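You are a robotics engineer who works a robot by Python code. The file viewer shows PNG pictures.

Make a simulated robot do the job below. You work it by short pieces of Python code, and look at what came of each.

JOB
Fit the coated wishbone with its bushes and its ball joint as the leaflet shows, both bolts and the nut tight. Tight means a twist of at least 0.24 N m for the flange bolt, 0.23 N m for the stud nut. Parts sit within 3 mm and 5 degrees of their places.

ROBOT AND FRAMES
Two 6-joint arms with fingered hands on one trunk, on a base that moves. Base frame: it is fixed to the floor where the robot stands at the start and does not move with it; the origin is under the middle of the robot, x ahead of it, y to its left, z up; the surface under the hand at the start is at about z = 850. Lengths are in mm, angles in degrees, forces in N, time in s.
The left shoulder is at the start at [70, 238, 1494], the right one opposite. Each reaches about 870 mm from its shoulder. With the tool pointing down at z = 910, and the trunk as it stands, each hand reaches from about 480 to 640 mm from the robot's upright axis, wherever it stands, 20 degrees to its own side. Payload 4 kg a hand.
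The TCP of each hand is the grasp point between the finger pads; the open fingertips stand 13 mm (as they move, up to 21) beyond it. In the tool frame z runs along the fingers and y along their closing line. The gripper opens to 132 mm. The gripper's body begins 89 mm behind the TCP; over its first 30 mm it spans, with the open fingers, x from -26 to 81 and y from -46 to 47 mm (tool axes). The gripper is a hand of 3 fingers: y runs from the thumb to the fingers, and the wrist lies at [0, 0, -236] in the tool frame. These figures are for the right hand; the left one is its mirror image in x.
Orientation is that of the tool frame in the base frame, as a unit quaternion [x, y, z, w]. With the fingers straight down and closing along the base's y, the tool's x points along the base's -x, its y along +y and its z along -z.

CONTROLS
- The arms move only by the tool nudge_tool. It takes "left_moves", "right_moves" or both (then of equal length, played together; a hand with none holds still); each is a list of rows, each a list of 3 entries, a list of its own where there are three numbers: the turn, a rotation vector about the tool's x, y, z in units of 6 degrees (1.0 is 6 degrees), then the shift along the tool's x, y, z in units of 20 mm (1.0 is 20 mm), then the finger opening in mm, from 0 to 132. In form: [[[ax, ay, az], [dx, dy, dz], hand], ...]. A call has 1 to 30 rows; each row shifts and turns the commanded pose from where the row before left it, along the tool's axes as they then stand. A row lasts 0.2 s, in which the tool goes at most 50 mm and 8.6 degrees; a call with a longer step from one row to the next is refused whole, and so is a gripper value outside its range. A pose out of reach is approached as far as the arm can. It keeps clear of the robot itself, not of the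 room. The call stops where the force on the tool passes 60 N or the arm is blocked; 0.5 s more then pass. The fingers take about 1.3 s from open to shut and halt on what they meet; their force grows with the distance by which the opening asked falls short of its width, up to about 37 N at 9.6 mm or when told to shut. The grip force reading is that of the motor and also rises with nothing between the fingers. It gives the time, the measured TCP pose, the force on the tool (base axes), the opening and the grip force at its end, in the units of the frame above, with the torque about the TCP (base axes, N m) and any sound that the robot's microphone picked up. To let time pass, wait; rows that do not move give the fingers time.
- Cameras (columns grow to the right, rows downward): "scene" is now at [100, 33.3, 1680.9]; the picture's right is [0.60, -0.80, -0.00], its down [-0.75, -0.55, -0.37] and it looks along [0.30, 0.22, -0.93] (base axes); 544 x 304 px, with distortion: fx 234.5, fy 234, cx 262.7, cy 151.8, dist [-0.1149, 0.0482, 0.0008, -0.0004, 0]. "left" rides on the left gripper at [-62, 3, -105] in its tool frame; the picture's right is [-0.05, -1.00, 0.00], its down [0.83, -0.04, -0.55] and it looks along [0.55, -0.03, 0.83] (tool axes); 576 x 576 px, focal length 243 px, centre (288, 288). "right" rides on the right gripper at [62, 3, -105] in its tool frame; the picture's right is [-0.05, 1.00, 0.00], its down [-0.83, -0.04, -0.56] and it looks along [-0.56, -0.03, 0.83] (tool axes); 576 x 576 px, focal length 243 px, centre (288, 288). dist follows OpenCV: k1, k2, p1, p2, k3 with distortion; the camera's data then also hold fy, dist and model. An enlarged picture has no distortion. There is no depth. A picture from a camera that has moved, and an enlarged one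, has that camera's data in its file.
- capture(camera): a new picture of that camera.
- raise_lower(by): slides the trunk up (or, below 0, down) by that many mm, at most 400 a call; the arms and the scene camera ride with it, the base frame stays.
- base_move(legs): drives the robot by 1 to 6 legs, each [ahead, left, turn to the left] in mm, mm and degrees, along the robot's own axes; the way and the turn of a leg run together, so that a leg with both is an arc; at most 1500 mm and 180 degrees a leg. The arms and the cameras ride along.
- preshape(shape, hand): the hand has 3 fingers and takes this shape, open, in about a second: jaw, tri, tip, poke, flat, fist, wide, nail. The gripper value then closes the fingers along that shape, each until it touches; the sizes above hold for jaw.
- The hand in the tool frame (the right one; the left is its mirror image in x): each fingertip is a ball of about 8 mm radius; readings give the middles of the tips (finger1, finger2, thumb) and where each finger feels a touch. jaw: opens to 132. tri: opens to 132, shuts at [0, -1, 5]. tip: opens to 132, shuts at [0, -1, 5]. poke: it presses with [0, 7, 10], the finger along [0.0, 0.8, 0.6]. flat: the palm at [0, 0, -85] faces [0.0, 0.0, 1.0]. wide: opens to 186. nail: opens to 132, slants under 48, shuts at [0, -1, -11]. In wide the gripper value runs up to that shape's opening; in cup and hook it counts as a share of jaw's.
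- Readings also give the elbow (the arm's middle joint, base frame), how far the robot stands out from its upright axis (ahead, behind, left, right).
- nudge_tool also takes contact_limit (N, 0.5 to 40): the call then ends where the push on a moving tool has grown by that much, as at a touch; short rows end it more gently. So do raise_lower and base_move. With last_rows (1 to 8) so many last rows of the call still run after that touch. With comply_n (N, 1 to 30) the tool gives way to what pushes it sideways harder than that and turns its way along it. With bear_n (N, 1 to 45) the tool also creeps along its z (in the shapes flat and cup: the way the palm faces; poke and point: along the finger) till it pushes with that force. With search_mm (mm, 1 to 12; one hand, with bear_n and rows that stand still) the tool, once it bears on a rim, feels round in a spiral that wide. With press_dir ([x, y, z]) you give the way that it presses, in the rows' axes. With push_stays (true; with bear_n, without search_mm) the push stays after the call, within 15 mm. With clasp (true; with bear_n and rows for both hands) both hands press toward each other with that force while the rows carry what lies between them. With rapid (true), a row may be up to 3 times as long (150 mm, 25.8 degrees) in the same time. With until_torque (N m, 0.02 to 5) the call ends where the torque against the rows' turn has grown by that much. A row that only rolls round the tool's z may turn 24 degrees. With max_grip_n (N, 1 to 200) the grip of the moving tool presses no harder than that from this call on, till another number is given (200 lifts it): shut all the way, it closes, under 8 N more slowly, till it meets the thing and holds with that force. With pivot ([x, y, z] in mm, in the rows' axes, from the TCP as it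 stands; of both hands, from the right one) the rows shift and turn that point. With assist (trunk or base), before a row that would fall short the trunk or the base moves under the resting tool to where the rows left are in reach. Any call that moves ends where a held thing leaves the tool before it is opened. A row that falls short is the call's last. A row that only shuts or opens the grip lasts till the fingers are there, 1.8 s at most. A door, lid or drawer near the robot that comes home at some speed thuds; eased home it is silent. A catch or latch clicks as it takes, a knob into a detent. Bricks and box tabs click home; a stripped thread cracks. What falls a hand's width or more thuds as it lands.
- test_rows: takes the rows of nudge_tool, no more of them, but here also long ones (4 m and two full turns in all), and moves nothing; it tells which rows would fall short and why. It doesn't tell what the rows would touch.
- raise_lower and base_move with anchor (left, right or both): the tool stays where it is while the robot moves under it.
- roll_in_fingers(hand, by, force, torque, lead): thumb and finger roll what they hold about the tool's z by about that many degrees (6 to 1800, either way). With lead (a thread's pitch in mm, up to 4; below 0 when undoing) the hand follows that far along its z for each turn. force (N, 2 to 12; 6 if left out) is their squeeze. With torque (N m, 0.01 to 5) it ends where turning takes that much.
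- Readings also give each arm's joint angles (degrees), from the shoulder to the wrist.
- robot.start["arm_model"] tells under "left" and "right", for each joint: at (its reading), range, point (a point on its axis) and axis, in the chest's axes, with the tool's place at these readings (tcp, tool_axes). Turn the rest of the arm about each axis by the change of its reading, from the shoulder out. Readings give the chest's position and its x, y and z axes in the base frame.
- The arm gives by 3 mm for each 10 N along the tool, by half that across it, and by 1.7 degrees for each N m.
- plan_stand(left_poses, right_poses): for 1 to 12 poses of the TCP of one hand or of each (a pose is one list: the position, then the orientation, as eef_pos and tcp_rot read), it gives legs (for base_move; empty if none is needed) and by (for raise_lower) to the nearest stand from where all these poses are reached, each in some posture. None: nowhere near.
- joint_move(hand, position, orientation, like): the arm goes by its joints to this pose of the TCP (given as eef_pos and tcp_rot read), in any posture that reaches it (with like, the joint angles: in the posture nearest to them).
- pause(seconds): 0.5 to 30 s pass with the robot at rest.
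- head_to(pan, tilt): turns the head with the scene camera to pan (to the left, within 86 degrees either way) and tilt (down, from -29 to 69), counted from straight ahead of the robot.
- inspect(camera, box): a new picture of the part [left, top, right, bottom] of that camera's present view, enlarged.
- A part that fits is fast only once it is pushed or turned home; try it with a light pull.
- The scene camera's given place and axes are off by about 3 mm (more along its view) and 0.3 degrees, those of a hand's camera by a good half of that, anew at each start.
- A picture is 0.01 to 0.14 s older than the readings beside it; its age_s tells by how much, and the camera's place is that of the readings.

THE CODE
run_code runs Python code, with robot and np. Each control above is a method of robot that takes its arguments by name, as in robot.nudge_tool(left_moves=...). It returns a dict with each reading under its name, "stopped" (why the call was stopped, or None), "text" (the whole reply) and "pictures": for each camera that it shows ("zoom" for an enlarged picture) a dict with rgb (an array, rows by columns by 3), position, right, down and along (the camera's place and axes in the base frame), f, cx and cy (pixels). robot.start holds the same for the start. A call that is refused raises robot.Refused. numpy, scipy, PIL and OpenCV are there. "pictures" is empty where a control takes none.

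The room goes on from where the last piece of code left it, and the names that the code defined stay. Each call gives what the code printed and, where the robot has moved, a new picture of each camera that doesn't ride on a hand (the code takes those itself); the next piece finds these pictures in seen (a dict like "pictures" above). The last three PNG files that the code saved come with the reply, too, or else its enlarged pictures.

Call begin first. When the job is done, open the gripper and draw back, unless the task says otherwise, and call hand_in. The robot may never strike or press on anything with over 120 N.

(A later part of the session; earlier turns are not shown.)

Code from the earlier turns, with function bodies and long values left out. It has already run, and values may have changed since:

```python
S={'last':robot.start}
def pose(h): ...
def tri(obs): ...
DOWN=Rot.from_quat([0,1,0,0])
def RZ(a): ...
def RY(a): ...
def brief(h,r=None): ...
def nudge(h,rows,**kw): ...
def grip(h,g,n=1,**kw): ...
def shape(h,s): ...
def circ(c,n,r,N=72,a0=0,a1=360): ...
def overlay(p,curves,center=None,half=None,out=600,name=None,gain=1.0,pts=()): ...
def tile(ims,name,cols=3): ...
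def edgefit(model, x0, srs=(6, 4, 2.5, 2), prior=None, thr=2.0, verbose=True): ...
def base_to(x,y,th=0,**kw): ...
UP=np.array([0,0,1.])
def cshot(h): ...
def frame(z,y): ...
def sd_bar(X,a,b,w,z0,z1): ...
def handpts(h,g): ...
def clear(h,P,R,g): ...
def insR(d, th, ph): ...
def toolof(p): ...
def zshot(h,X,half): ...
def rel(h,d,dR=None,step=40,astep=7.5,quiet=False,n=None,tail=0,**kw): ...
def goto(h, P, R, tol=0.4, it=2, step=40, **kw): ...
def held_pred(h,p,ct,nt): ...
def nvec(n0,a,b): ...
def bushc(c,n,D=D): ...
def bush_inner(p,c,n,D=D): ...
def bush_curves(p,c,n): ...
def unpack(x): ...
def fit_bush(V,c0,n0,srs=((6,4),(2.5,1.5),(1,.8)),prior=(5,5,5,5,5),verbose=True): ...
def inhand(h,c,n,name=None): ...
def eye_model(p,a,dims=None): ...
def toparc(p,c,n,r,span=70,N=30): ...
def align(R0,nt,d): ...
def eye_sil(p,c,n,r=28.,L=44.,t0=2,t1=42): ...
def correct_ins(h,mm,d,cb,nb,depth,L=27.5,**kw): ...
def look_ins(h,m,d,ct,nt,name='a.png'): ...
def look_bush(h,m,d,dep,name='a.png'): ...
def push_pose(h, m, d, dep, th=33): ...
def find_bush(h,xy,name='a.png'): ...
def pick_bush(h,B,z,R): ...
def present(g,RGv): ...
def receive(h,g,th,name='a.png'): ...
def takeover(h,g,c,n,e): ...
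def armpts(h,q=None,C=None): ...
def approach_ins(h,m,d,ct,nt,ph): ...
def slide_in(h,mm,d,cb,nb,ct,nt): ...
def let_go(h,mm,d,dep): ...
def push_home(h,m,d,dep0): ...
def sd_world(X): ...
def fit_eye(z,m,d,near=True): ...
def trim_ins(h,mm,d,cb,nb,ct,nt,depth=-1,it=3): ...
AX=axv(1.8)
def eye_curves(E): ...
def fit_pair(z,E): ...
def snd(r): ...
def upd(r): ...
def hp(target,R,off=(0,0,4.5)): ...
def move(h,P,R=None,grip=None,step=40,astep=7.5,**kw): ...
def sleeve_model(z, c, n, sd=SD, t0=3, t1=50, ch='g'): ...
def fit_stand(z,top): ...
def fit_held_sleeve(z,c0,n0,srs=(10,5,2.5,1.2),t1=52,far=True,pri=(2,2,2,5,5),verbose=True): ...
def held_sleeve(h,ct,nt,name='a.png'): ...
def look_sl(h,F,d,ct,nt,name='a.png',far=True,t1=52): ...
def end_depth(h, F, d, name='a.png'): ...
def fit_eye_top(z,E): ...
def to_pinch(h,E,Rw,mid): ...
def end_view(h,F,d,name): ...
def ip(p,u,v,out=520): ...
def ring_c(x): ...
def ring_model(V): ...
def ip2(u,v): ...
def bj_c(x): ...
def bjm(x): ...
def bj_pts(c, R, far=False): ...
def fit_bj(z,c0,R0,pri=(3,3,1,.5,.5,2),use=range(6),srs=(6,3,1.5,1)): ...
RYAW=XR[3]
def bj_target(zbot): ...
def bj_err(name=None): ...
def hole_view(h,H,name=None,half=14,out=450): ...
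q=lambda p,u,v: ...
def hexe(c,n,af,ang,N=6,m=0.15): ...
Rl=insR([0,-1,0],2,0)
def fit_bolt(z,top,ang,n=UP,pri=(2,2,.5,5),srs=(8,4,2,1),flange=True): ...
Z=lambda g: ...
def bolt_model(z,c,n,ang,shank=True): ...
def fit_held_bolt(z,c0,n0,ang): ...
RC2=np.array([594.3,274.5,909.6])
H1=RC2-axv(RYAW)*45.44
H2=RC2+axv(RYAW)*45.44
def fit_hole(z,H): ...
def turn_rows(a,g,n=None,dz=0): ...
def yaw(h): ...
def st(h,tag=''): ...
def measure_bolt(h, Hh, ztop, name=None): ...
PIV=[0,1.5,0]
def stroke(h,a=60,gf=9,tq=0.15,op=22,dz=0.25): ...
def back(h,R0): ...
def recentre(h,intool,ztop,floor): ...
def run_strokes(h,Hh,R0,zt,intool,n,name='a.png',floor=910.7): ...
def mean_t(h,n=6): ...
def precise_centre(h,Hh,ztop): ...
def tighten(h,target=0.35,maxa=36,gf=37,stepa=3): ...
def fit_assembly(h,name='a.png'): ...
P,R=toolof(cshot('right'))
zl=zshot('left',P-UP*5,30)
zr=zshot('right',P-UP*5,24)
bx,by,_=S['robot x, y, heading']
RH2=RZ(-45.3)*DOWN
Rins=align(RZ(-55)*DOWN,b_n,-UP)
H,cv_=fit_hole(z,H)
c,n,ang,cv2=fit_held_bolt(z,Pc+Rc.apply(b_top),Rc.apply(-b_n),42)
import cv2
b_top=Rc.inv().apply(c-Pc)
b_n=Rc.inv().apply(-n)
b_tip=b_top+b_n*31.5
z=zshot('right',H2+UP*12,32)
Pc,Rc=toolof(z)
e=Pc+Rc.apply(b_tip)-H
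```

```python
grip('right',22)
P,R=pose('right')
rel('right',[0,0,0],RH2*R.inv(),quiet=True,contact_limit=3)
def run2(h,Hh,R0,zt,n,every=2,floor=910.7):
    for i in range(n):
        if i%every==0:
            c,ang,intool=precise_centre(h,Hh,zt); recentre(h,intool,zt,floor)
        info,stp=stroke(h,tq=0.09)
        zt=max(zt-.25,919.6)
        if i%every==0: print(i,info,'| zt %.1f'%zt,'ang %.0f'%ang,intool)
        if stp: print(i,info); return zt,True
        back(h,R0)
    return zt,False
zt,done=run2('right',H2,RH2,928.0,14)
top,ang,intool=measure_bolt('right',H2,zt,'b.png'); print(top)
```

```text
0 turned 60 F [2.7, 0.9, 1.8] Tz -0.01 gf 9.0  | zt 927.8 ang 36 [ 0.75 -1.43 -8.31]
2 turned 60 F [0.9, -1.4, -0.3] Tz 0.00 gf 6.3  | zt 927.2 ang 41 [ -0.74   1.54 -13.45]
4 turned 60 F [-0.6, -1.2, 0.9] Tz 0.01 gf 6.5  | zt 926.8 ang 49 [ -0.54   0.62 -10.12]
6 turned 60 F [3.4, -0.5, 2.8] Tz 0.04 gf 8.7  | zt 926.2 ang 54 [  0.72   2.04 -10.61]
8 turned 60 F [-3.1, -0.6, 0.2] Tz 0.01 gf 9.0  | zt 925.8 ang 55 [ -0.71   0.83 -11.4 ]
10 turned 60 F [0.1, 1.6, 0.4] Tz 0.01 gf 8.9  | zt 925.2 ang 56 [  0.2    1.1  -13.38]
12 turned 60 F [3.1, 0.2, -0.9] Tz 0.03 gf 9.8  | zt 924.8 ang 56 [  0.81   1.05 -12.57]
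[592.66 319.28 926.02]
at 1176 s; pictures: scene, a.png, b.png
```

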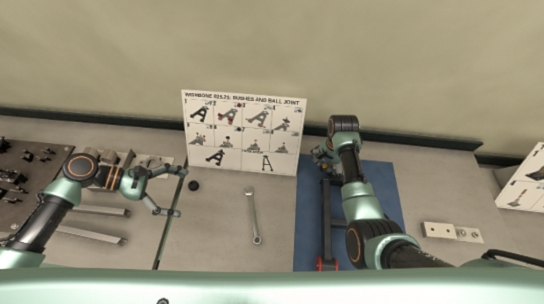

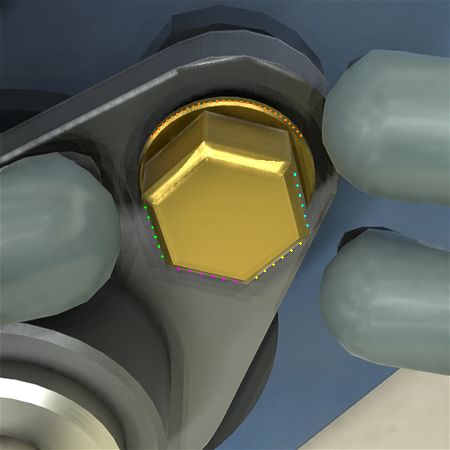

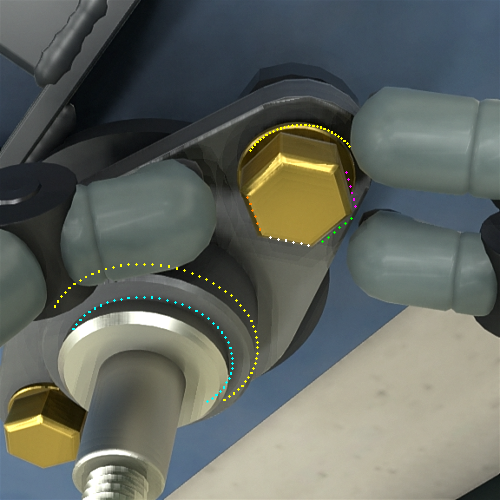

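```python
zt,done=run2('right',H2,RH2,zt,24)
```

```text
0 turned 60 F [-1.2, -1.0, 2.3] Tz 0.06 gf 8.8  | zt 924.2 ang 1 [-1.25  2.48 -9.47]
2 turned 60 F [-1.4, -2.0, 2.5] Tz 0.00 gf 9.0  | zt 923.8 ang 1 [ -0.09   1.58 -12.39]
4 turned 60 F [-2.1, -1.6, 0.7] Tz 0.03 gf 9.1  | zt 923.2 ang 3 [  0.31   1.09 -11.74]
6 turned 60 F [0.2, -4.0, 1.1] Tz 0.00 gf 6.6  | zt 922.8 ang 5 [  0.71   1.28 -12.76]
8 turned 60 F [-2.8, -1.1, -0.2] Tz 0.01 gf 7.8  | zt 922.2 ang 7 [ -0.89   0.46 -10.14]
10 turned 60 F [1.7, -1.5, -0.3] Tz 0.02 gf 9.3  | zt 921.8 ang 7 [  0.07   1.98 -13.87]
12 turned 60 F [-0.3, -2.1, -0.5] Tz 0.05 gf 9.3  | zt 921.2 ang 8 [ -0.17   1.66 -12.32]
14 turned 60 F [0.0, 0.8, 3.1] Tz 0.03 gf 7.4  | zt 920.8 ang 13 [-0.43  1.65 -9.16]
16 turned 60 F [0.6, 0.4, 1.1] Tz 0.05 gf 9.0  | zt 920.2 ang 13 [  0.7    1.02 -10.67]
17 turned 20 F [0.1, 1.5, -0.3] Tz 0.01 gf 8.9 stopped in row 3 (right hand): the torque grew by the amount asked; the commanded pose is now the measured one
at 1266 s; pictures: scene, a.png
```

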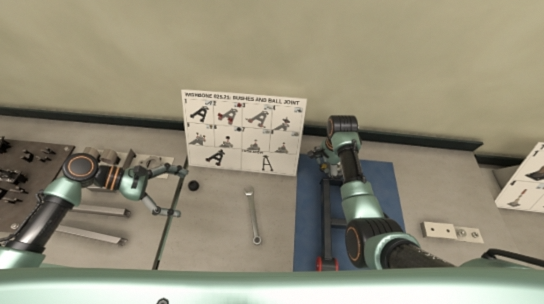

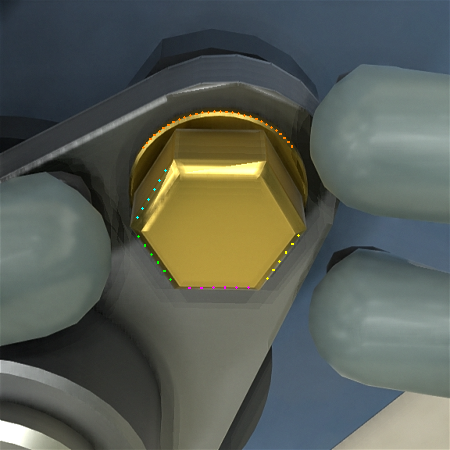

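```python
def hard_stroke(h,Hh,R0,ztop=919.6,maxa=60,stepa=6,target=0.33):
    back(h,R0)
    c,ang,intool=precise_centre(h,Hh,ztop); recentre(h,intool,ztop,911.6); print('ang before %.1f'%ang,intool)
    t0=mean_t(h,4)
    grip(h,0,max_grip_n=10); grip(h,0,max_grip_n=37); T=[]
    for a in range(stepa,maxa+1,stepa):
        nudge(h,turn_rows(stepa,0,n=1),pivot=PIV); T.append(round(mean_t(h,3)-t0,2))
        if T[-1]>target or np.linalg.norm(S[h+'_ft_force'])>8: break
    print(T,S[h+'_ft_force'],S.get(h+'_touch'))
    grip(h,0,max_grip_n=8); grip(h,22); back(h,R0)
    c,ang,intool=precise_centre(h,Hh,ztop); print('ang after %.1f'%ang); return max(T)
for i in range(3):
    if hard_stroke('right',H2,RH2)>0.22: break
```

```text
ang before 37.5 [ 0.11  0.5  -9.34]
[0.12, 0.21, 0.26, 0.27, 0.3, 0.36] [0.7, 3.4, 2.7] [[6.6, 6.4, -3.1], [-7.1, 6.7, -4.1], [3.1, -8.1, -4.7]]
ang after 17.9
at 1283 s; pictures: scene, a.png
```

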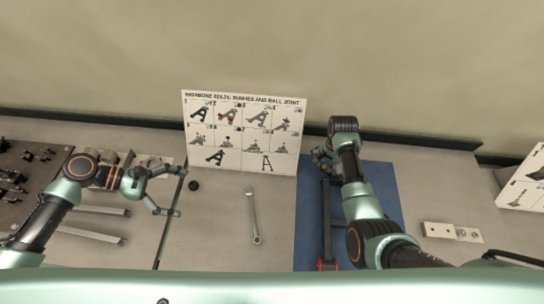

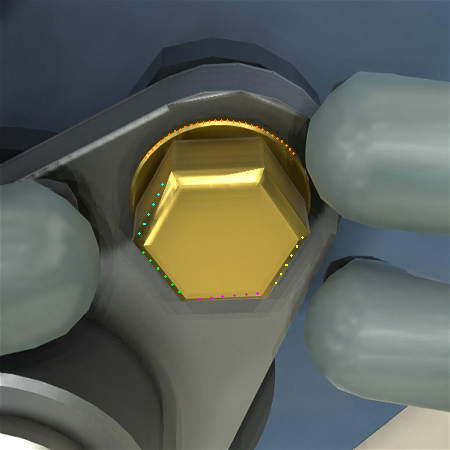

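```python
rel('right',[0,0,90],step=15,quiet=True)
Rw=RZ(-104)*DOWN
move('right',np.r_[H1[:2],1000],Rw,quiet=True)
goto('right',np.r_[H1[:2],935]-Rw.apply(PIV),Rw,step=20)
c,ang,intool=precise_centre('right',H1,919.6); print(c,ang,intool)
rel('right',pose('right')[1].apply([intool[0],intool[1]-1.5,intool[2]+6]),step=5,contact_limit=3)
hard_stroke('right',H1,Rw,maxa=30)
```

```text
right t 1289.3 pos [593.  229.1 937. ] z [ 0. -0. -1.] y [ 0.97 -0.24  0.  ] F [-0.4, 0.3, -0.3] T [-0.02, -0.01, -0.01] gap 20.9 gf 0.0 q [17.8, 10.4, 0.0, 77.5, 9.8, -95.3, 19.5] 
[597.  227.7 919.6] 37.05467261982263 [-0.6   1.91 16.99]
right t 1290.8 pos [593.7 228.8 911.3] z [ 0. -0. -1.] y [ 0.97 -0.24  0.  ] F [-0.2, 0.1, 0.2] T [-0.01, -0.03, -0.01] gap 20.9 gf 0.0 q [18.0, 9.9, 0.0, 72.9, 9.3, -91.0, 18.9] 
ang before 35.4 [ 0.12  1.33 -7.38]
[0.15, 0.11, 0.31, 0.31, 0.24] [3.2, 5.3, 2.2] [[6.8, 3.7, -4.0], [-7.0, 7.6, -3.4], [1.2, -8.5, -4.7]]
ang after 32.5
at 1306 s; pictures: scene, a.png
```

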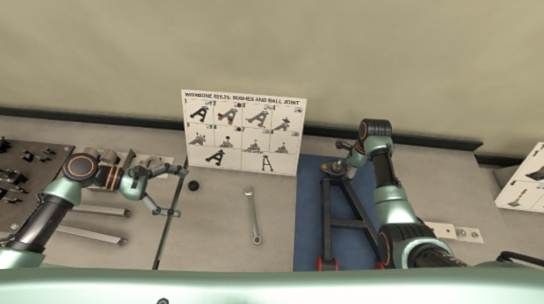

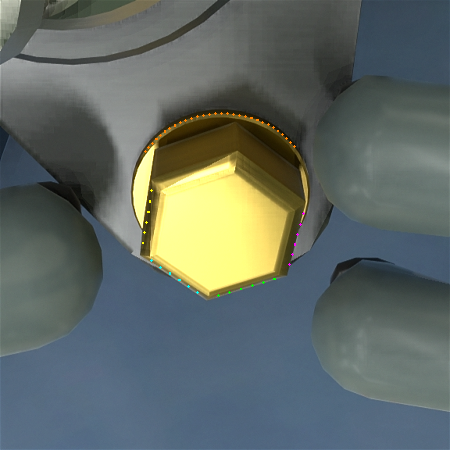

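```python
Rw=RZ(-108)*DOWN
back('right',Rw)
c,ang,intool=precise_centre('right',H1,919.6); recentre('right',intool,919.6,911.8); print(ang,intool)
t0=mean_t('right',5)
grip('right',0,max_grip_n=10); grip('right',0,max_grip_n=37); T=[]
for i in range(3):
    r=nudge('right',turn_rows(9,0,n=1),pivot=PIV); T.append([round(S['right_ft_torque'][2]-t0,2),round(mean_t('right',3)-t0,2)])
    if T[-1][1]>0.35: break
print(T,S['right_ft_force'],S.get('right_touch'))
grip('right',0,max_grip_n=8); grip('right',22); back('right',Rw)
c,ang,intool=precise_centre('right',H1,919.6); print(ang)
```

```text
22.25415367626484 [ 1.17  0.25 -7.13]
[[0.17, 0.15], [0.27, 0.32], [0.27, 0.31]] [2.8, 2.6, 1.4] [[7.2, 5.8, -4.0], [-7.2, 8.0, -3.2], [0.3, -7.8, -5.1]]
28.501953542842195
at 1320 s; pictures: scene, a.png
```

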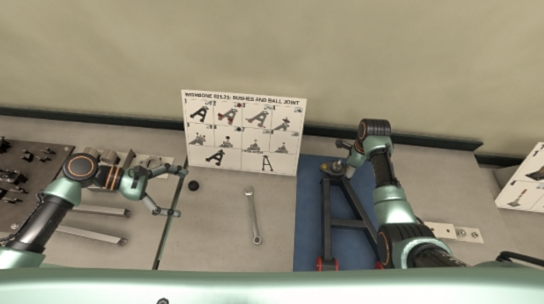

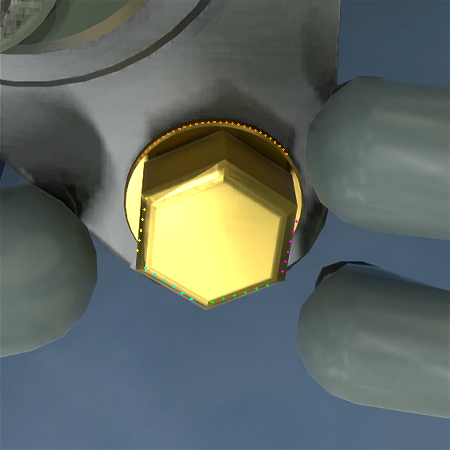

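```python
rel('right',[0,0,95],step=20,quiet=True)
move('right',[520,190,1020],RY(-15)*RZ(-90)*DOWN,quiet=True)
base_to(-90,440,0)
BT=np.array([477,790,865.])
move('left',[380,740,1010],RY(-15)*DOWN,quiet=True)
grip('left',80)
VBt=[]
for P,R in(([455,790,950],DOWN),([470,790,950],RZ(-90)*DOWN),([450,790,960],RZ(-178)*DOWN)):
    move('left',P,R,quiet=True); upd(robot.pause(seconds=.5))
    VBt.append(zshot('left',BT,40))
tile([overlay(z,[],gain=1.8,out=480) for z in VBt],'a.png')
```

```text
base [-93.7, 444.7, -0.1] None
at 1338 s; pictures: scene, a.png
```

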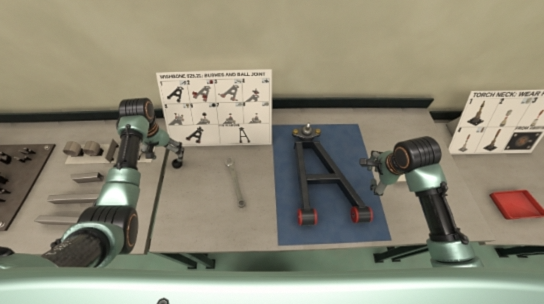

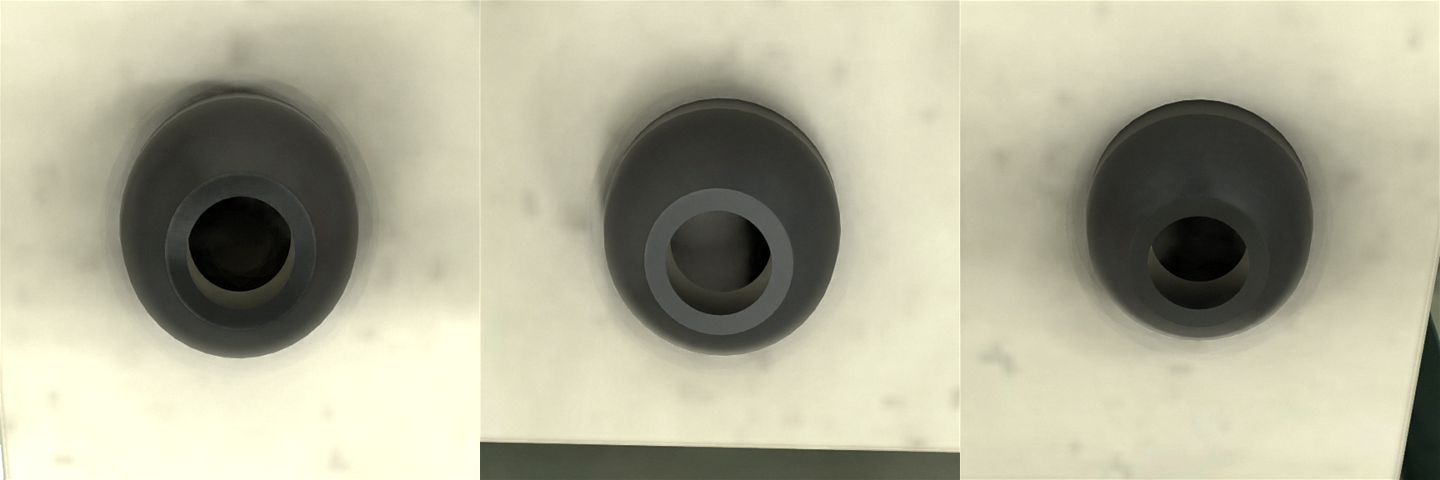

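```python
q=lambda p,u,v:ip(p,u%480,v,480)
tB,e=tri([q(VBt[0],240,252),q(VBt[1],719,262),q(VBt[2],1198,263)]); print(tB,e)
def bm(x):
    M=[]
    for i,p in enumerate(VBt):
        c=x[:3]+x[7+3*i:10+3*i]
        M+=[(p,circ(c,UP,x[3],40),c,0,'g'),(p,circ(c,UP,x[4],40),c,0,'g'),(p,toparc(p,np.r_[c[:2],850.5+c[2]-x[2]],UP,x[5],50),c-UP*25,1,'g')]
    return M
x=edgefit(bm,np.r_[tB,7.6,10.8,19,0,np.zeros(9)],srs=(8,4,2,1),thr=.3,prior=np.r_[2,2,2,1,1,2,1,np.full(9,.5)])
XT=x[:6].copy(); M=bm(x)
tile([overlay(z,[k[1] for k in M[3*i:3*i+3]],gain=1.8,out=360) for i,z in enumerate(VBt)],'a.png')
move('left',[400,790,960],RY(-30)*RZ(-178)*DOWN,quiet=True)
z=zshot('left',BT,36); c=np.r_[XT[:2],850.5]
_=overlay(z,[circ(c+UP*h_,UP,r_,40) for h_,r_ in((0,XT[5]),(8,19.5),(XT[2]-850.5,XT[4]))],gain=2,name='b.png',out=500)
```

```text
[477.13 790.14 874.96] [0.3860620015909231, 0.47913437397009917, 0.3393228770250142]
fit [477.19 790.29 874.49   8.55  11.96  20.45  -0.    -0.05  -0.15   0.21  -0.46   0.49   0.31   0.51  -0.33  -0.13] n 337 med 0.07
at 1340 s; pictures: scene, a.png, b.png
```

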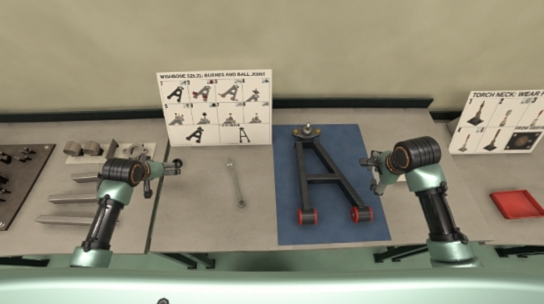

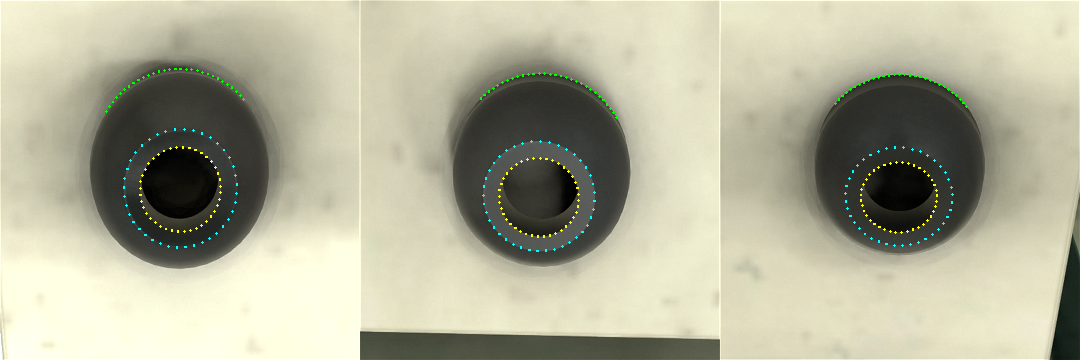

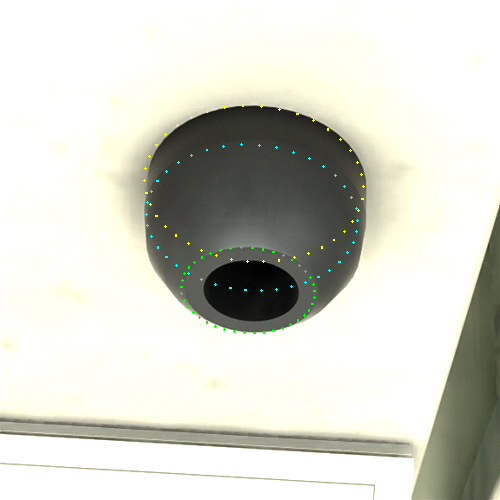

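```python
RT=RZ(-90)*DOWN
def boot_model(z,c,n):
    # c: centre of the top face, n: up
    return [(z,circ(c,n,8.55,40),c,0,'g'),(z,circ(c,n,11.96,40),c,0,'g'),(z,toparc(z,c-n*24,n,20.45,50),c-n*24,0,'g')]
def fit_boot(z,c0,n0=UP,pri=(3,3,.5,.2,.2)):
    m=lambda x:boot_model(z,x[:3],nvec(n0,x[3],x[4]))
    x=edgefit(m,np.r_[c0,0,0],srs=(8,4,2,1),thr=.3,prior=pri); return x[:3],nvec(n0,x[3],x[4]),[k[1] for k in m(x)]
move('left',[450,790,960],RT,quiet=True)
grip('left',62)
goto('left',np.r_[XT[:2],910],RT)
z=zshot('left',BT,36); c,n,cv_=fit_boot(z,XT[:3]); Pc,Rc=toolof(z)
r=rel('left',np.r_[c[:2],c[2]-24+16.5]-Rc.apply([0,0.9,0])-Pc,step=10,contact_limit=3)
z=zshot('left',BT,36); c,n,cv_=fit_boot(z,c); Pc,Rc=toolof(z); it=Rc.inv().apply(c-Pc); print(it)
_=overlay(z,cv_,name='a.png',gain=1.8,out=450)
```

```text
left t 1347.4 pos [479.3 790.6 909.4] z [-0. -0. -1.] y [ 1.    0.01 -0.  ] F [0.2, 0.4, -0.7] T [0.06, 0.02, 0.0] gap 61.3 gf 0.0 q [32.2, 10.8, 0.0, 50.6, 9.4, -83.5, -6.7] 
fit [477.28 790.08 874.43   0.02  -0.01] n 115 med 0.03
left t 1349.7 pos [476.  788.8 866.1] z [-0. -0. -1.] y [ 1.    0.01 -0.  ] F [0.7, -0.5, 0.2] T [0.02, -0.02, 0.0] gap 61.3 gf 0.1 q [35.6, 9.9, 0.0, 36.9, 8.6, -73.2, -8.2] 
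fit [477.01 790.4  874.44  -0.03  -0.06] n 113 med 0.05
[-0.17  0.97 -8.01]
at 1350 s; pictures: scene, a.png
```

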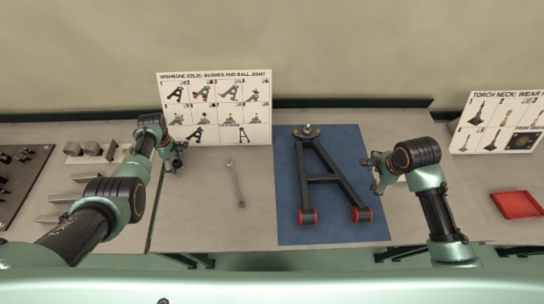

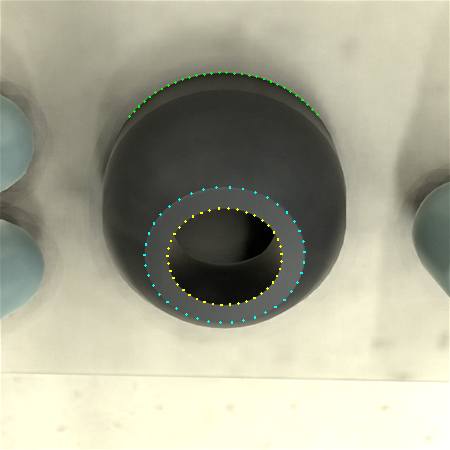

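```python
grip('left',0,max_grip_n=6); upd(robot.pause(seconds=.5)); brief('left'); print(S['left_fingertips'],S.get('left_touch'))
rel('left',[0,0,10],step=4,quiet=True); upd(robot.pause(seconds=1.5)); print(S.get('left_touch'))
z=zshot('left',BT+UP*10,36); Pc,Rc=toolof(z); c,n,cv_=fit_boot(z,Pc+Rc.apply(it),pri=(2,2,2,4,4)); bt_c=Rc.inv().apply(c-Pc); bt_n=Rc.inv().apply(n); print(bt_c,bt_n)
_=overlay(z,cv_,name='a.png',gain=1.8,out=450)
```

```text
left t 1352.0 pos [475.7 789.1 866.2] z [-0. -0. -1.] y [ 1.    0.01 -0.  ] F [-0.3, 0.4, 0.0] T [0.01, 0.01, -0.01] gap 33.5 gf 6.4 q [35.6, 10.0, 0.0, 37.0, 8.6, -73.2, -8.2] 
[[-11.8, 25.3, 5.0], [11.7, 24.6, 5.0], [0.3, -25.6, 3.5]] [[-9.4, 18.3, 5.7], [8.9, 18.7, 6.9], [0.3, -18.8, 4.3]]
[[-10.0, 18.5, 5.6], [9.2, 19.4, 5.3], [-0.2, -19.6, 4.5]]
fit [478.35 790.89 884.47   0.42   1.3 ] n 113 med 0.05
[-0.24  2.01 -8.07] [ 0.02  0.   -1.  ]
at 1355 s; pictures: scene, a.png
```

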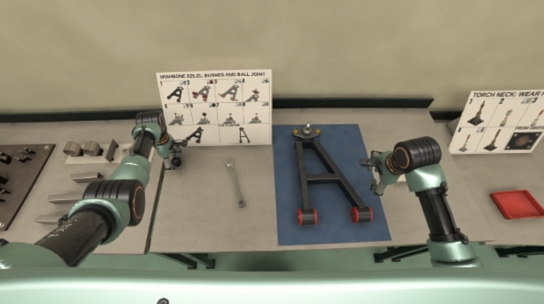

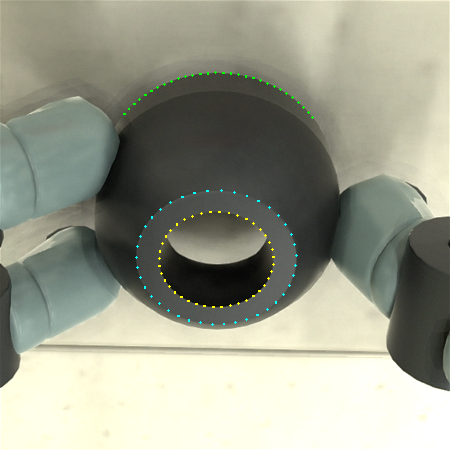

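```python
rel('left',[0,0,60],step=15,quiet=True)
move('left',[440,660,1010],step=25,quiet=True)
base_to(-90,80); base_to(40,75)
ST=np.r_[RC2[:2],909.6+57.8]
Rt=align(RT,bt_n,UP)
goto('left',ST+UP*(24+14)-Rt.apply(bt_c)+[0,28,0],Rt,step=20)
def stud_fit(h,name='a.png',use=(2,3,4,5),half=55,extra=()):
    z=zshot(h,RC2+UP*35,half)
    c,R,cv_=fit_bj(z,RC2-UP*1.2,RZ(RYAW-90),pri=(3,3,.7,.2,.2,1),use=use)
    if name: overlay(z,cv_+list(extra),name=name,gain=1.3)
    return c,z
cS,z=stud_fit('left'); Pc,Rc=toolof(z); print(Pc+Rc.apply(bt_c)-cS)
```

```text
base [-88.0, 88.8, 0.7] None
base [44.5, 74.5, -0.4] None
left t 1364.6 pos [592.6 302.1 996. ] z [ 0.    0.02 -1.  ] y [1. 0. 0.] F [-0.2, 0.5, 0.1] T [0.02, 0.0, -0.02] gap 34.0 gf 5.7 q [24.9, -1.9, 0.0, 79.3, -3.1, -104.0, 0.3] 
fit [594.56 276.49 908.59   0.4   -0.    -0.  ] n 132 med 0.26
[-0.44 26.29 97.53]
at 1365 s; pictures: scene, a.png
```

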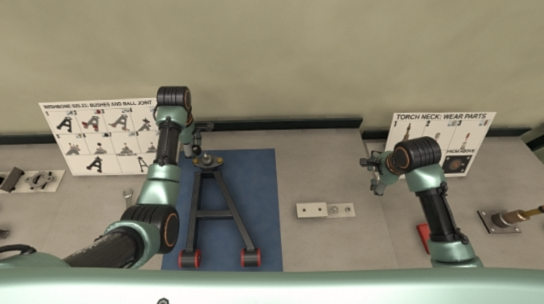

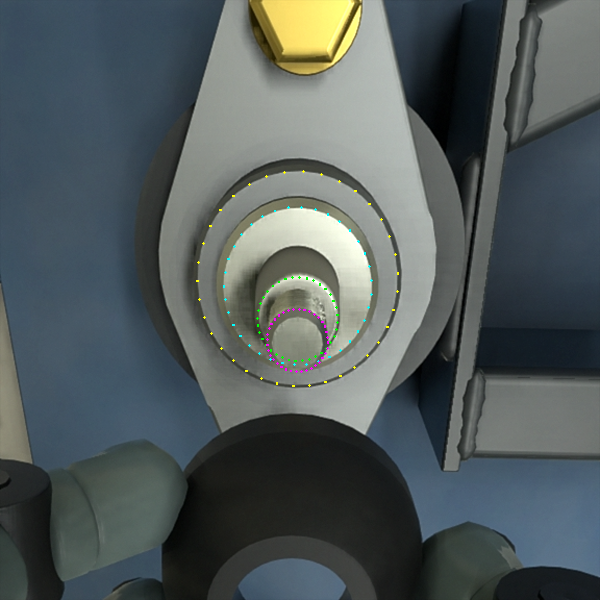

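```python
e=Pc+Rc.apply(bt_c)-cS
rel('left',[-e[0],-e[1],0],step=10,quiet=True)
r=rel('left',[0,0,-(e[2]-57)],step=4,contact_limit=2)
def boot_err(name='a.png'):
    Pc,Rc=toolof(cshot('left')); z=zshot('left',Pc+Rc.apply(bt_c)-UP*5,30)
    c,n,cv_=fit_boot(z,Pc+Rc.apply(bt_c),Rc.apply(bt_n),pri=(1,1,.5,2,2))
    zt=cS[2]+59.0
    m=lambda x:[(z,circ(np.r_[x,zt],UP,4.0,30),np.r_[x,zt],0,'g'),(z,toparc(z,np.r_[x,zt-1.2],UP,4.95,70),np.r_[x,zt],0,'g')]
    x=edgefit(m,cS[:2],srs=(8,4,2),thr=.5,prior=[2,2],verbose=False)
    overlay(z,cv_+[k[1] for k in m(x)],name=name,gain=1.4,out=500); e=c-np.r_[x,zt]; print('boot top - stud top',e,n); return e
e=boot_err()
```

```text
left t 1368.3 pos [593.2 274.2 956.6] z [ 0.    0.02 -1.  ] y [1. 0. 0.] F [0.0, -0.1, -0.2] T [-0.01, -0.01, 0.02] gap 34.0 gf 6.5 q [24.6, -5.3, 0.0, 72.2, -6.2, -96.6, 1.7] 
fit [594.2  274.53 965.14  -0.41  -1.1 ] n 112 med 0.06
boot top - stud top [ 0.38 -4.18 -2.45] [-0.01 -0.02  1.  ]
at 1368 s; pictures: scene, a.png
```

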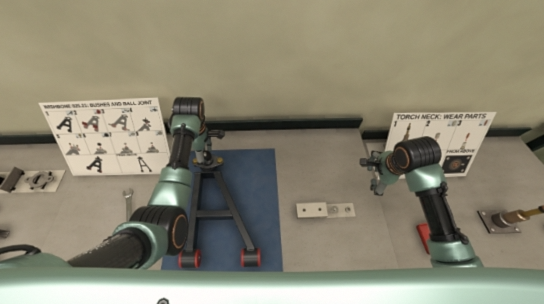

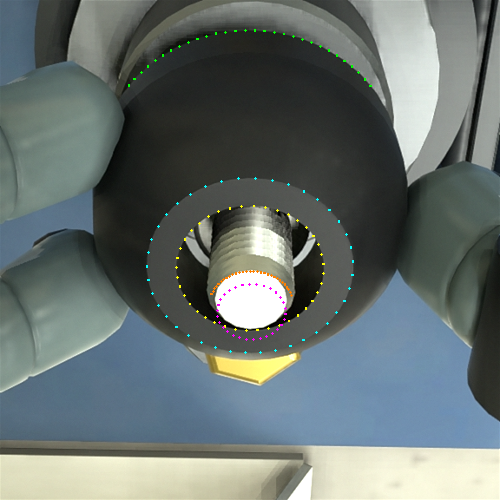

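```python
rel('left',[-0.3,2.3,-3],step=2,contact_limit=2,quiet=True)
z=zshot('left',np.r_[cS[:2],955],30); _=overlay(z,[],name='b.png',gain=1.4,out=450)
r=rel('left',[0,0,-20],step=1.2,contact_limit=2.5)
upd(robot.pause(seconds=.5)); print(S['left_mean force'],S.get('left_touch'))
z=zshot('left',np.r_[cS[:2],945],34); Pc,Rc=toolof(z); print(Pc+Rc.apply(bt_c)); _=overlay(z,[],name='a.png',gain=1.4,out=450)
```

```text
left t 1371.8 pos [595.3 276.1 950.9] z [ 0.    0.02 -1.  ] y [ 1. -0. -0.] F [-0.1, -2.1, -0.1] T [-0.03, 0.03, -0.01] gap 34.0 gf 5.6 q [24.5, -4.9, 0.0, 71.2, -5.7, -95.6, 1.7] STOP:stopped in row 6 (left hand): the force on the tool changed by as much as was asked; the commanded pose now lies on the row's line, as far along as the tool got
[0.33, -2.62, 0.01] [[-10.3, 19.4, 5.9], [8.8, 18.9, 5.6], [0.4, -19.8, 5.5]]
[594.72 275.96 957.91]
at 1372 s; pictures: scene, b.png, a.png
```

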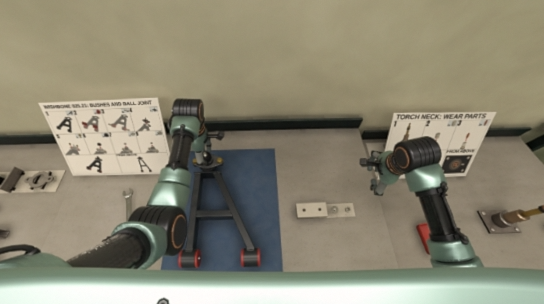

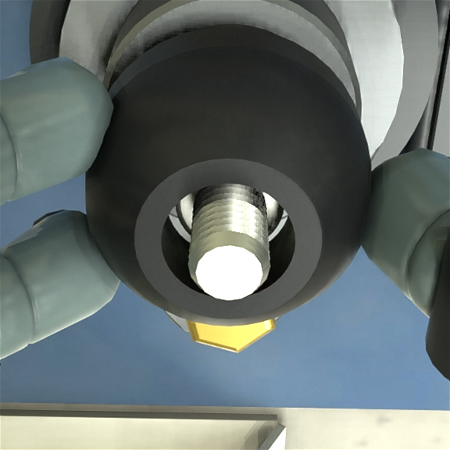

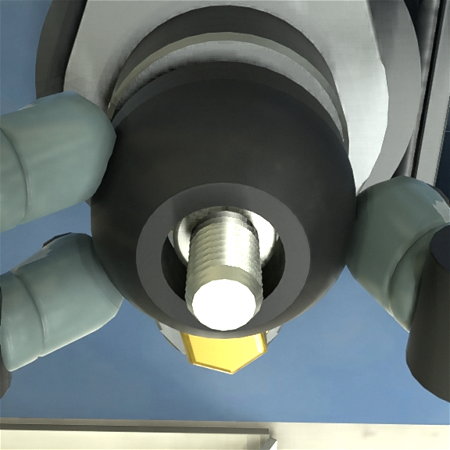

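```python
for i in range(4):
    F=np.array(S['left_mean force'])
    d=np.r_[F[:2]/np.linalg.norm(F[:2])*min(1.2,0.4*np.linalg.norm(F[:2])),0] if np.linalg.norm(F[:2])>0.9 else np.zeros(3)
    rel('left',d+[0,0,-0.8],quiet=True)
    r=rel('left',[0,0,-12],step=1.0,contact_limit=3,quiet=True)
    upd(robot.pause(seconds=.5)); Pc,Rc=toolof(cshot('left')); print(S['left_mean force'],Pc+Rc.apply(bt_c),r['stopped'] is not None)
    if S['left_mean force'][2]>1.2: break
z=zshot('left',np.r_[cS[:2],945],34); _=overlay(z,[],name='a.png',gain=1.4,out=450)
```

```text
SOUND heard: snap t 1374.9
[-0.74, -2.61, 0.47] [595.01 275.09 951.66] True
[0.13, -1.15, 0.96] [595.02 274.87 951.51] True
[-0.74, -0.65, 1.96] [595.07 274.87 951.31] True
at 1379 s; pictures: scene, a.png
```

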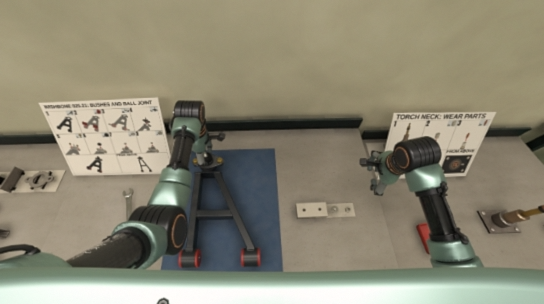

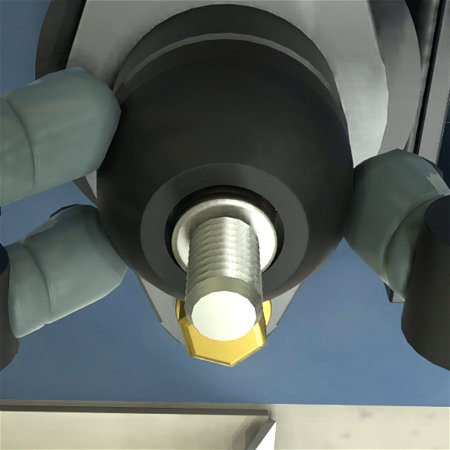

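```python
grip('left',60)
rel('left',[0,0,65],step=12,contact_limit=4,quiet=True)
bx,by,_=S['robot x, y, heading']
move('left',[bx+400,by+240,1050],insR(-AX,40,0),quiet=True)
base_to(-110,30)
WA=np.array([424,-181,858.]); NU=np.array([425,-226,858.])
grip('right',44)
VW=[]
for P,R in(([400,-203,925],DOWN),([440,-203,930],RZ(-180)*DOWN),([375,-203,915],RY(-35)*DOWN)):
    move('right',[P[0],P[1],945],RZ(-90)*DOWN,quiet=True)
    move('right',P,R,quiet=True); upd(robot.pause(seconds=.5))
    VW.append([zshot('right',b,22) for b in(WA,NU)])
tile([overlay(v[i],[],gain=1.0,out=440) for i in(0,1) for v in VW],'a.png',3)
```

```text
base [-110.6, 32.7, 0.4] None
at 1406 s; pictures: scene, a.png
```

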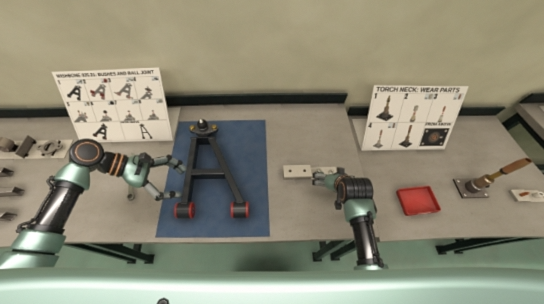

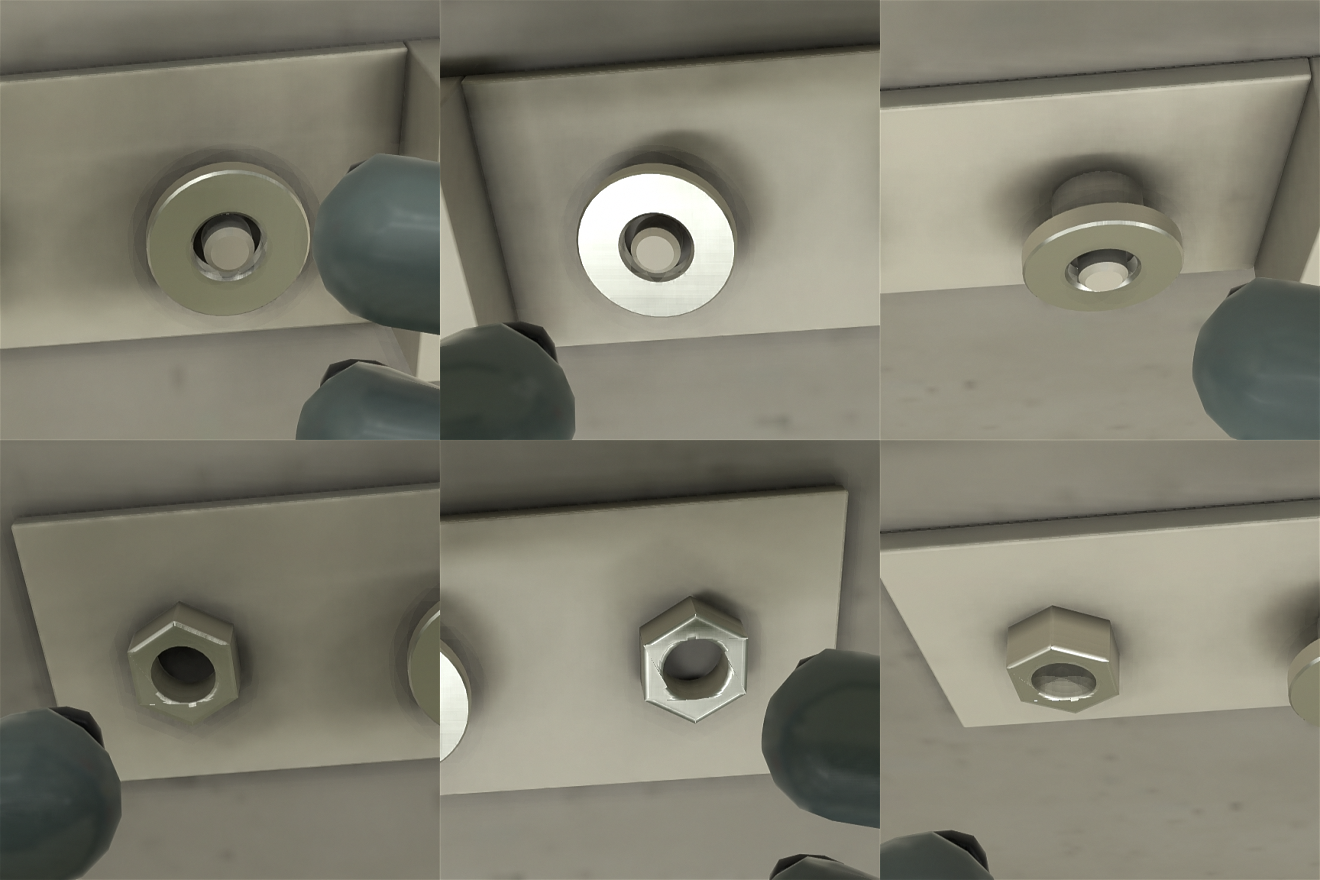

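```python
q=lambda p,u,v:ip(p,u%440,v%440,440)
tW,e=tri([q(VW[0][0],228,243),q(VW[1][0],656,245),q(VW[2][0],1103,267)]); print(tW,e)
tN,e=tri([q(VW[0][1],183,673),q(VW[1][1],696,667),q(VW[2][1],1063,679)]); print(tN,e)
print('plate',tri([q(VW[0][0],404,45),q(VW[2][0],1310,68)]),tri([q(VW[0][1],13,524),q(VW[1][1],836,770)])[0])
def wm(x):
    M=[]
    for i,v in enumerate(VW):
        p=v[0]; c=x[:3]+x[7+3*i:10+3*i]
        M+=[(p,circ(c,UP,x[3],40),c,0,'g'),(p,circ(c,UP,x[4],40),c,0,'g'),(p,toparc(p,c-UP*x[5],UP,x[6],60),c,0,'g')]
    return M
xw=edgefit(wm,np.r_[tW,5.6,12,3.5,12.5,np.zeros(9)],srs=(8,4,2,1),thr=.3,prior=np.r_[2,2,2,1,1,1,1,np.full(9,.5)])
def nm(x):
    M=[]
    for i,v in enumerate(VW):
        p=v[1]; c=x[:3]+x[7+3*i:10+3*i]; vv=p['position']-c
        M+=[(p,circ(c,UP,x[3],30),c,0,'g')]
        for e in hexe(c-UP*0.6,UP,x[4],x[5]):
            M.append((p,e,c,0,'g'))
        for e in hexe(c-UP*x[6],UP,x[4],x[5]):
            if (e.mean(0)-c)[:2]@vv[:2]>0.4*np.linalg.norm(vv[:2])*8.5: M.append((p,e,c,0,'g'))
    return M
xn=edgefit(nm,np.r_[tN,5.4,17,32,8,np.zeros(9)],srs=(8,4,2,1),thr=.3,prior=np.r_[2,2,2,1,1,3,1,np.full(9,.5)])
tile([overlay(v[0],[k[1] for k in wm(xw) if k[0] is v[0]],out=360) for v in VW]+[overlay(v[1],[k[1] for k in nm(xn) if k[0] is v[1]],out=360) for v in VW],'a.png',3)
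```

```text
[ 423.53 -181.1   867.39] [0.16458977065559202, 0.14027048850609308, 0.21818252388162998]
[ 425.06 -231.74  861.51] [0.18479623246846644, 0.1920770216401911, 0.3731006870552917]
plate (array([ 397.76, -151.85,  852.01]), [0.02952540072726839, 0.02952540072717265]) [ 400.59 -257.92  853.81]
fit [ 423.16 -181.28  868.39    6.21   12.77    0.93   12.53   -0.07   -0.11    0.65    0.02    0.24   -0.65    0.03   -0.14    0.06] n 326 med 0.12
Traceback (most recent call last):
  File "code158", line 23, in <module>
    xn=edgefit(nm,np.r_[tN,5.4,17,32,8,np.zeros(9)],srs=(8,4,2,1),thr=.3,prior=np.r_[2,2,2,1,1,3,1,np.full(9,.5)])
  File "code16", line 31, in edgefit
    s=least_squares(f,x); x=s.x
  File "code16", line 27, in f
    r=[((proj(m[0],m[1])-e)*n).sum(1)[ok]/k for m,(e,n,ok,k) in zip(model(x),obs)]
         ~~~~~~~~~~~~~~~^~
ValueError: operands could not be broadcast together with shapes (6,2) (30,2)
at 1406 s; pictures: none, as the robot has not moved
```

```python
def nut_model(p,c,n,ang,c0,ang0,rh=5.6,af=17,hh=8.0):
    vv=p['position']-c0; vv=vv-UP*vv[2]; vv/=np.linalg.norm(vv)
    M=[(p,circ(c,n,rh,30),c,0,'g')]
    s=[(e.mean(0)-c0)@vv/8.5 for e in hexe(c0,UP,17,ang0)]
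    M+=[(p,e,c,0,'g') for e,k in zip(hexe(c-n*0.6,n,af,ang),s) if k<0.3]
    M+=[(p,e,c,0,'g') for e,k in zip(hexe(c-n*hh,n,af,ang),s) if k>0.4]
    return M
def nm(x): return [k for i,v in enumerate(VW) for k in nut_model(v[1],x[:3]+x[7+3*i:10+3*i],UP,x[5],tN,32,x[3],x[4],x[6])]
xn=edgefit(nm,np.r_[tN,5.4,17,32,8,np.zeros(9)],srs=(6,3,1.5,1),thr=.3,prior=np.r_[2,2,2,1,1,3,1,np.full(9,.5)])
xw=edgefit(wm,np.r_[tW,6.2,12.1,3.5,12.7,np.zeros(9)],srs=(3,1.5,1),thr=.3,prior=np.r_[1,1,1,.3,.3,.5,.3,np.full(9,.5)])
tile([overlay(v[0],[k[1] for k in wm(xw) if k[0] is v[0]],out=360) for v in VW]+[overlay(v[1],[k[1] for k in nm(xn) if k[0] is v[1]],out=360) for v in VW],'a.png',3)
```

```text
fit [ 424.99 -231.6   862.26    5.42   16.46   31.68    8.47    0.13    0.16   -0.13   -0.07    0.18    0.13   -0.06   -0.34    0.04] n 184 med 0.14
fit [ 423.41 -181.2   868.3     6.21   12.71    3.77   13.02    0.07    0.09    0.43   -0.03    0.1    -0.24   -0.07   -0.21    0.04] n 321 med 0.05
at 1406 s; pictures: a.png
```

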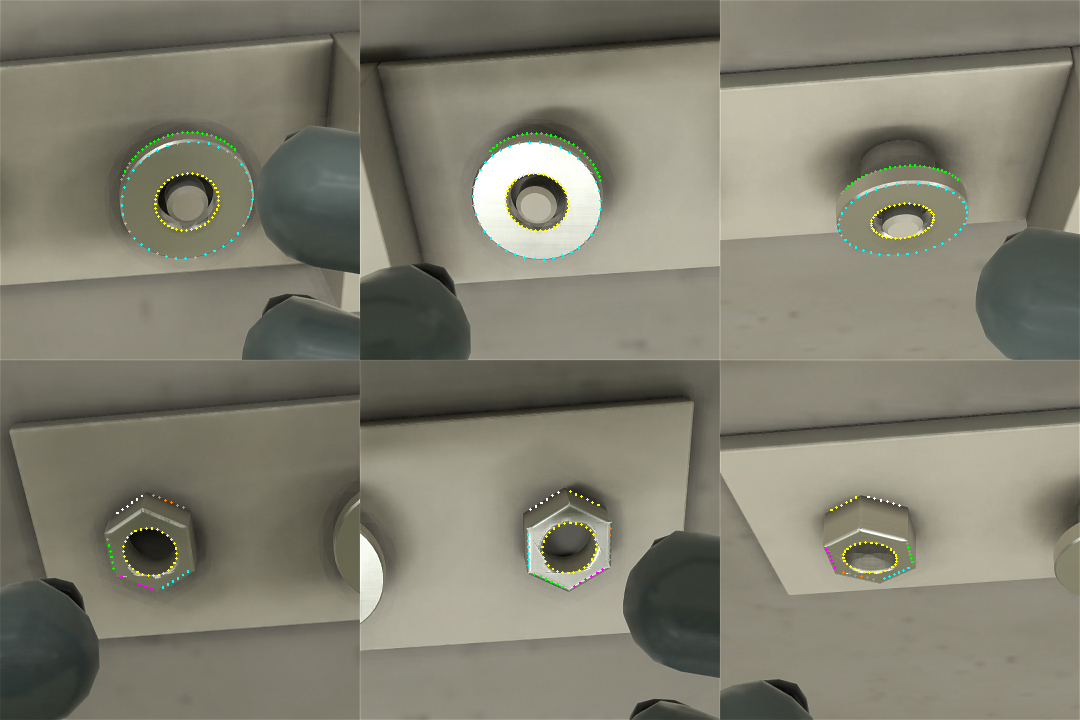

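```python
RW=RZ(-88)*DOWN
move('right',[415,-181,945],RW,quiet=True)
shape('right','jaw'); grip('right',42,max_grip_n=8)
def washer_model(p,c,n): return [(p,circ(c,n,6.21,40),c,0,'g'),(p,circ(c,n,12.7,40),c,0,'g'),(p,toparc(p,c-n*3.77,n,13.0,50),c,0,'g')]
def fit_washer(z,c0,n0=UP,pri=(3,3,.5,.2,.2)):
    m=lambda x:washer_model(z,x[:3],nvec(n0,x[3],x[4]))
    x=edgefit(m,np.r_[c0,0,0],srs=(10,5,2,1),thr=.3,prior=pri); return x[:3],nvec(n0,x[3],x[4]),[k[1] for k in m(x)]
WOFF=np.array([0,1.5,4.4])
goto('right',xw[:3]+UP*30-RW.apply(WOFF),RW)
z=zshot('right',xw[:3],25); c,n,cv_=fit_washer(z,xw[:3]); Pc,Rc=toolof(z)
r=rel('right',c-UP*2-Rc.apply(WOFF)-Pc,step=8,contact_limit=3)
grip('right',32)
for i in range(2):
    z=zshot('right',xw[:3],28); c,n,cv_=fit_washer(z,c,pri=(3,3,1.5,.2,.2)); Pc,Rc=toolof(z); e=Rc.inv().apply(c-UP*2-Pc)-WOFF; print(e,S['right_fingertips'])
    if np.linalg.norm(e)<0.9: break
    rel('right',Rc.apply(e)*0.9,quiet=True,contact_limit=3)
_=overlay(z,cv_+[Pc+Rc.apply(S['right_fingertips'])],name='a.png',out=500)
```

```text
right t 1414.6 pos [ 423.2 -181.5  903. ] z [-0.  0. -1.] y [1.   0.03 0.  ] F [0.8, -0.1, 0.0] T [-0.01, 0.02, -0.02] gap 42.4 gf 0.1 q [21.3, -2.7, 0.0, 67.4, -2.4, -88.7, -0.3] 
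fit [ 422.68 -180.59  867.86   -0.01   -0.05] n 113 med 0.06
right t 1416.2 pos [ 420.5 -180.   868.7] z [-0.  0. -1.] y [1.   0.03 0.  ] F [-0.1, 0.2, 0.4] T [0.01, -0.02, 0.0] gap 42.4 gf 0.1 q [22.2, -2.6, 0.0, 60.1, -2.3, -82.3, 0.0] 
fit [ 422.13 -181.9   868.6     0.01   -0.03] n 113 med 0.05
[-0.77 -0.33 -0.51] [[11.6, 24.0, 4.5], [-12.0, 25.1, 5.0], [-0.8, -24.9, 4.0]]
fit [ 422.06 -182.03  868.69    0.01   -0.03] n 114 med 0.05
[-0.8  -0.29 -0.5 ] [[11.6, 24.0, 4.5], [-12.1, 23.9, 5.9], [-0.8, -24.9, 4.0]]
at 1418 s; pictures: scene, a.png
```

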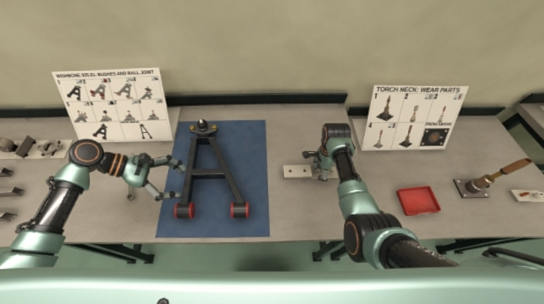

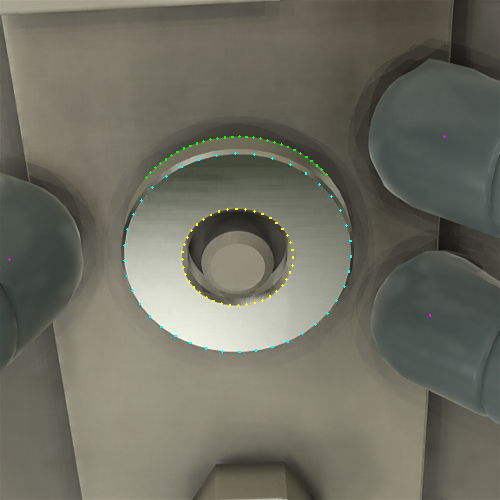

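```python
grip('right',0,max_grip_n=6); upd(robot.pause(seconds=.5)); brief('right'); print(S['right_fingertips'],S.get('right_touch'))
def held_washer(ct,nt,name='a.png'):
    Pc,Rc=toolof(cshot('right')); z=zshot('right',Pc+Rc.apply(ct),25)
    c,n,cv_=fit_washer(z,Pc+Rc.apply(ct),Rc.apply(nt),pri=(2,2,1,4,4)); ct,nt=Rc.inv().apply(c-Pc),Rc.inv().apply(n); print('held',ct,nt)
    overlay(z,cv_,name=name,out=500); return ct,nt
rel('right',[0,0,12],step=3,quiet=True,contact_limit=4); upd(robot.pause(seconds=1)); print(S.get('right_touch'))
w_c,w_n=held_washer(WOFF-[0,0,2.3],np.array([0,0,-1.]))
```

```text
right t 1419.7 pos [ 420.4 -182.9  872.4] z [-0.  0. -1.] y [1.   0.03 0.  ] F [-0.1, 0.3, 0.4] T [0.01, -0.02, 0.0] gap 17.3 gf 5.0 q [21.9, -2.4, 0.0, 60.9, -2.2, -82.7, -0.2] 
[[12.1, 17.8, 5.8], [-12.2, 18.6, 5.4], [0.3, -17.3, 4.7]] [[8.3, 13.2, 5.1], [-8.1, 11.8, 4.6], [0.8, -9.5, 3.6]]
[[8.4, 12.5, 4.8], [-7.5, 12.0, 5.2], [-0.7, -9.8, 5.1]]
fit [ 421.51 -181.78  880.24    0.98   -0.14] n 105 med 0.07
held [0.43 2.37 2.81] [-0.    0.02 -1.  ]
at 1422 s; pictures: scene, a.png
```

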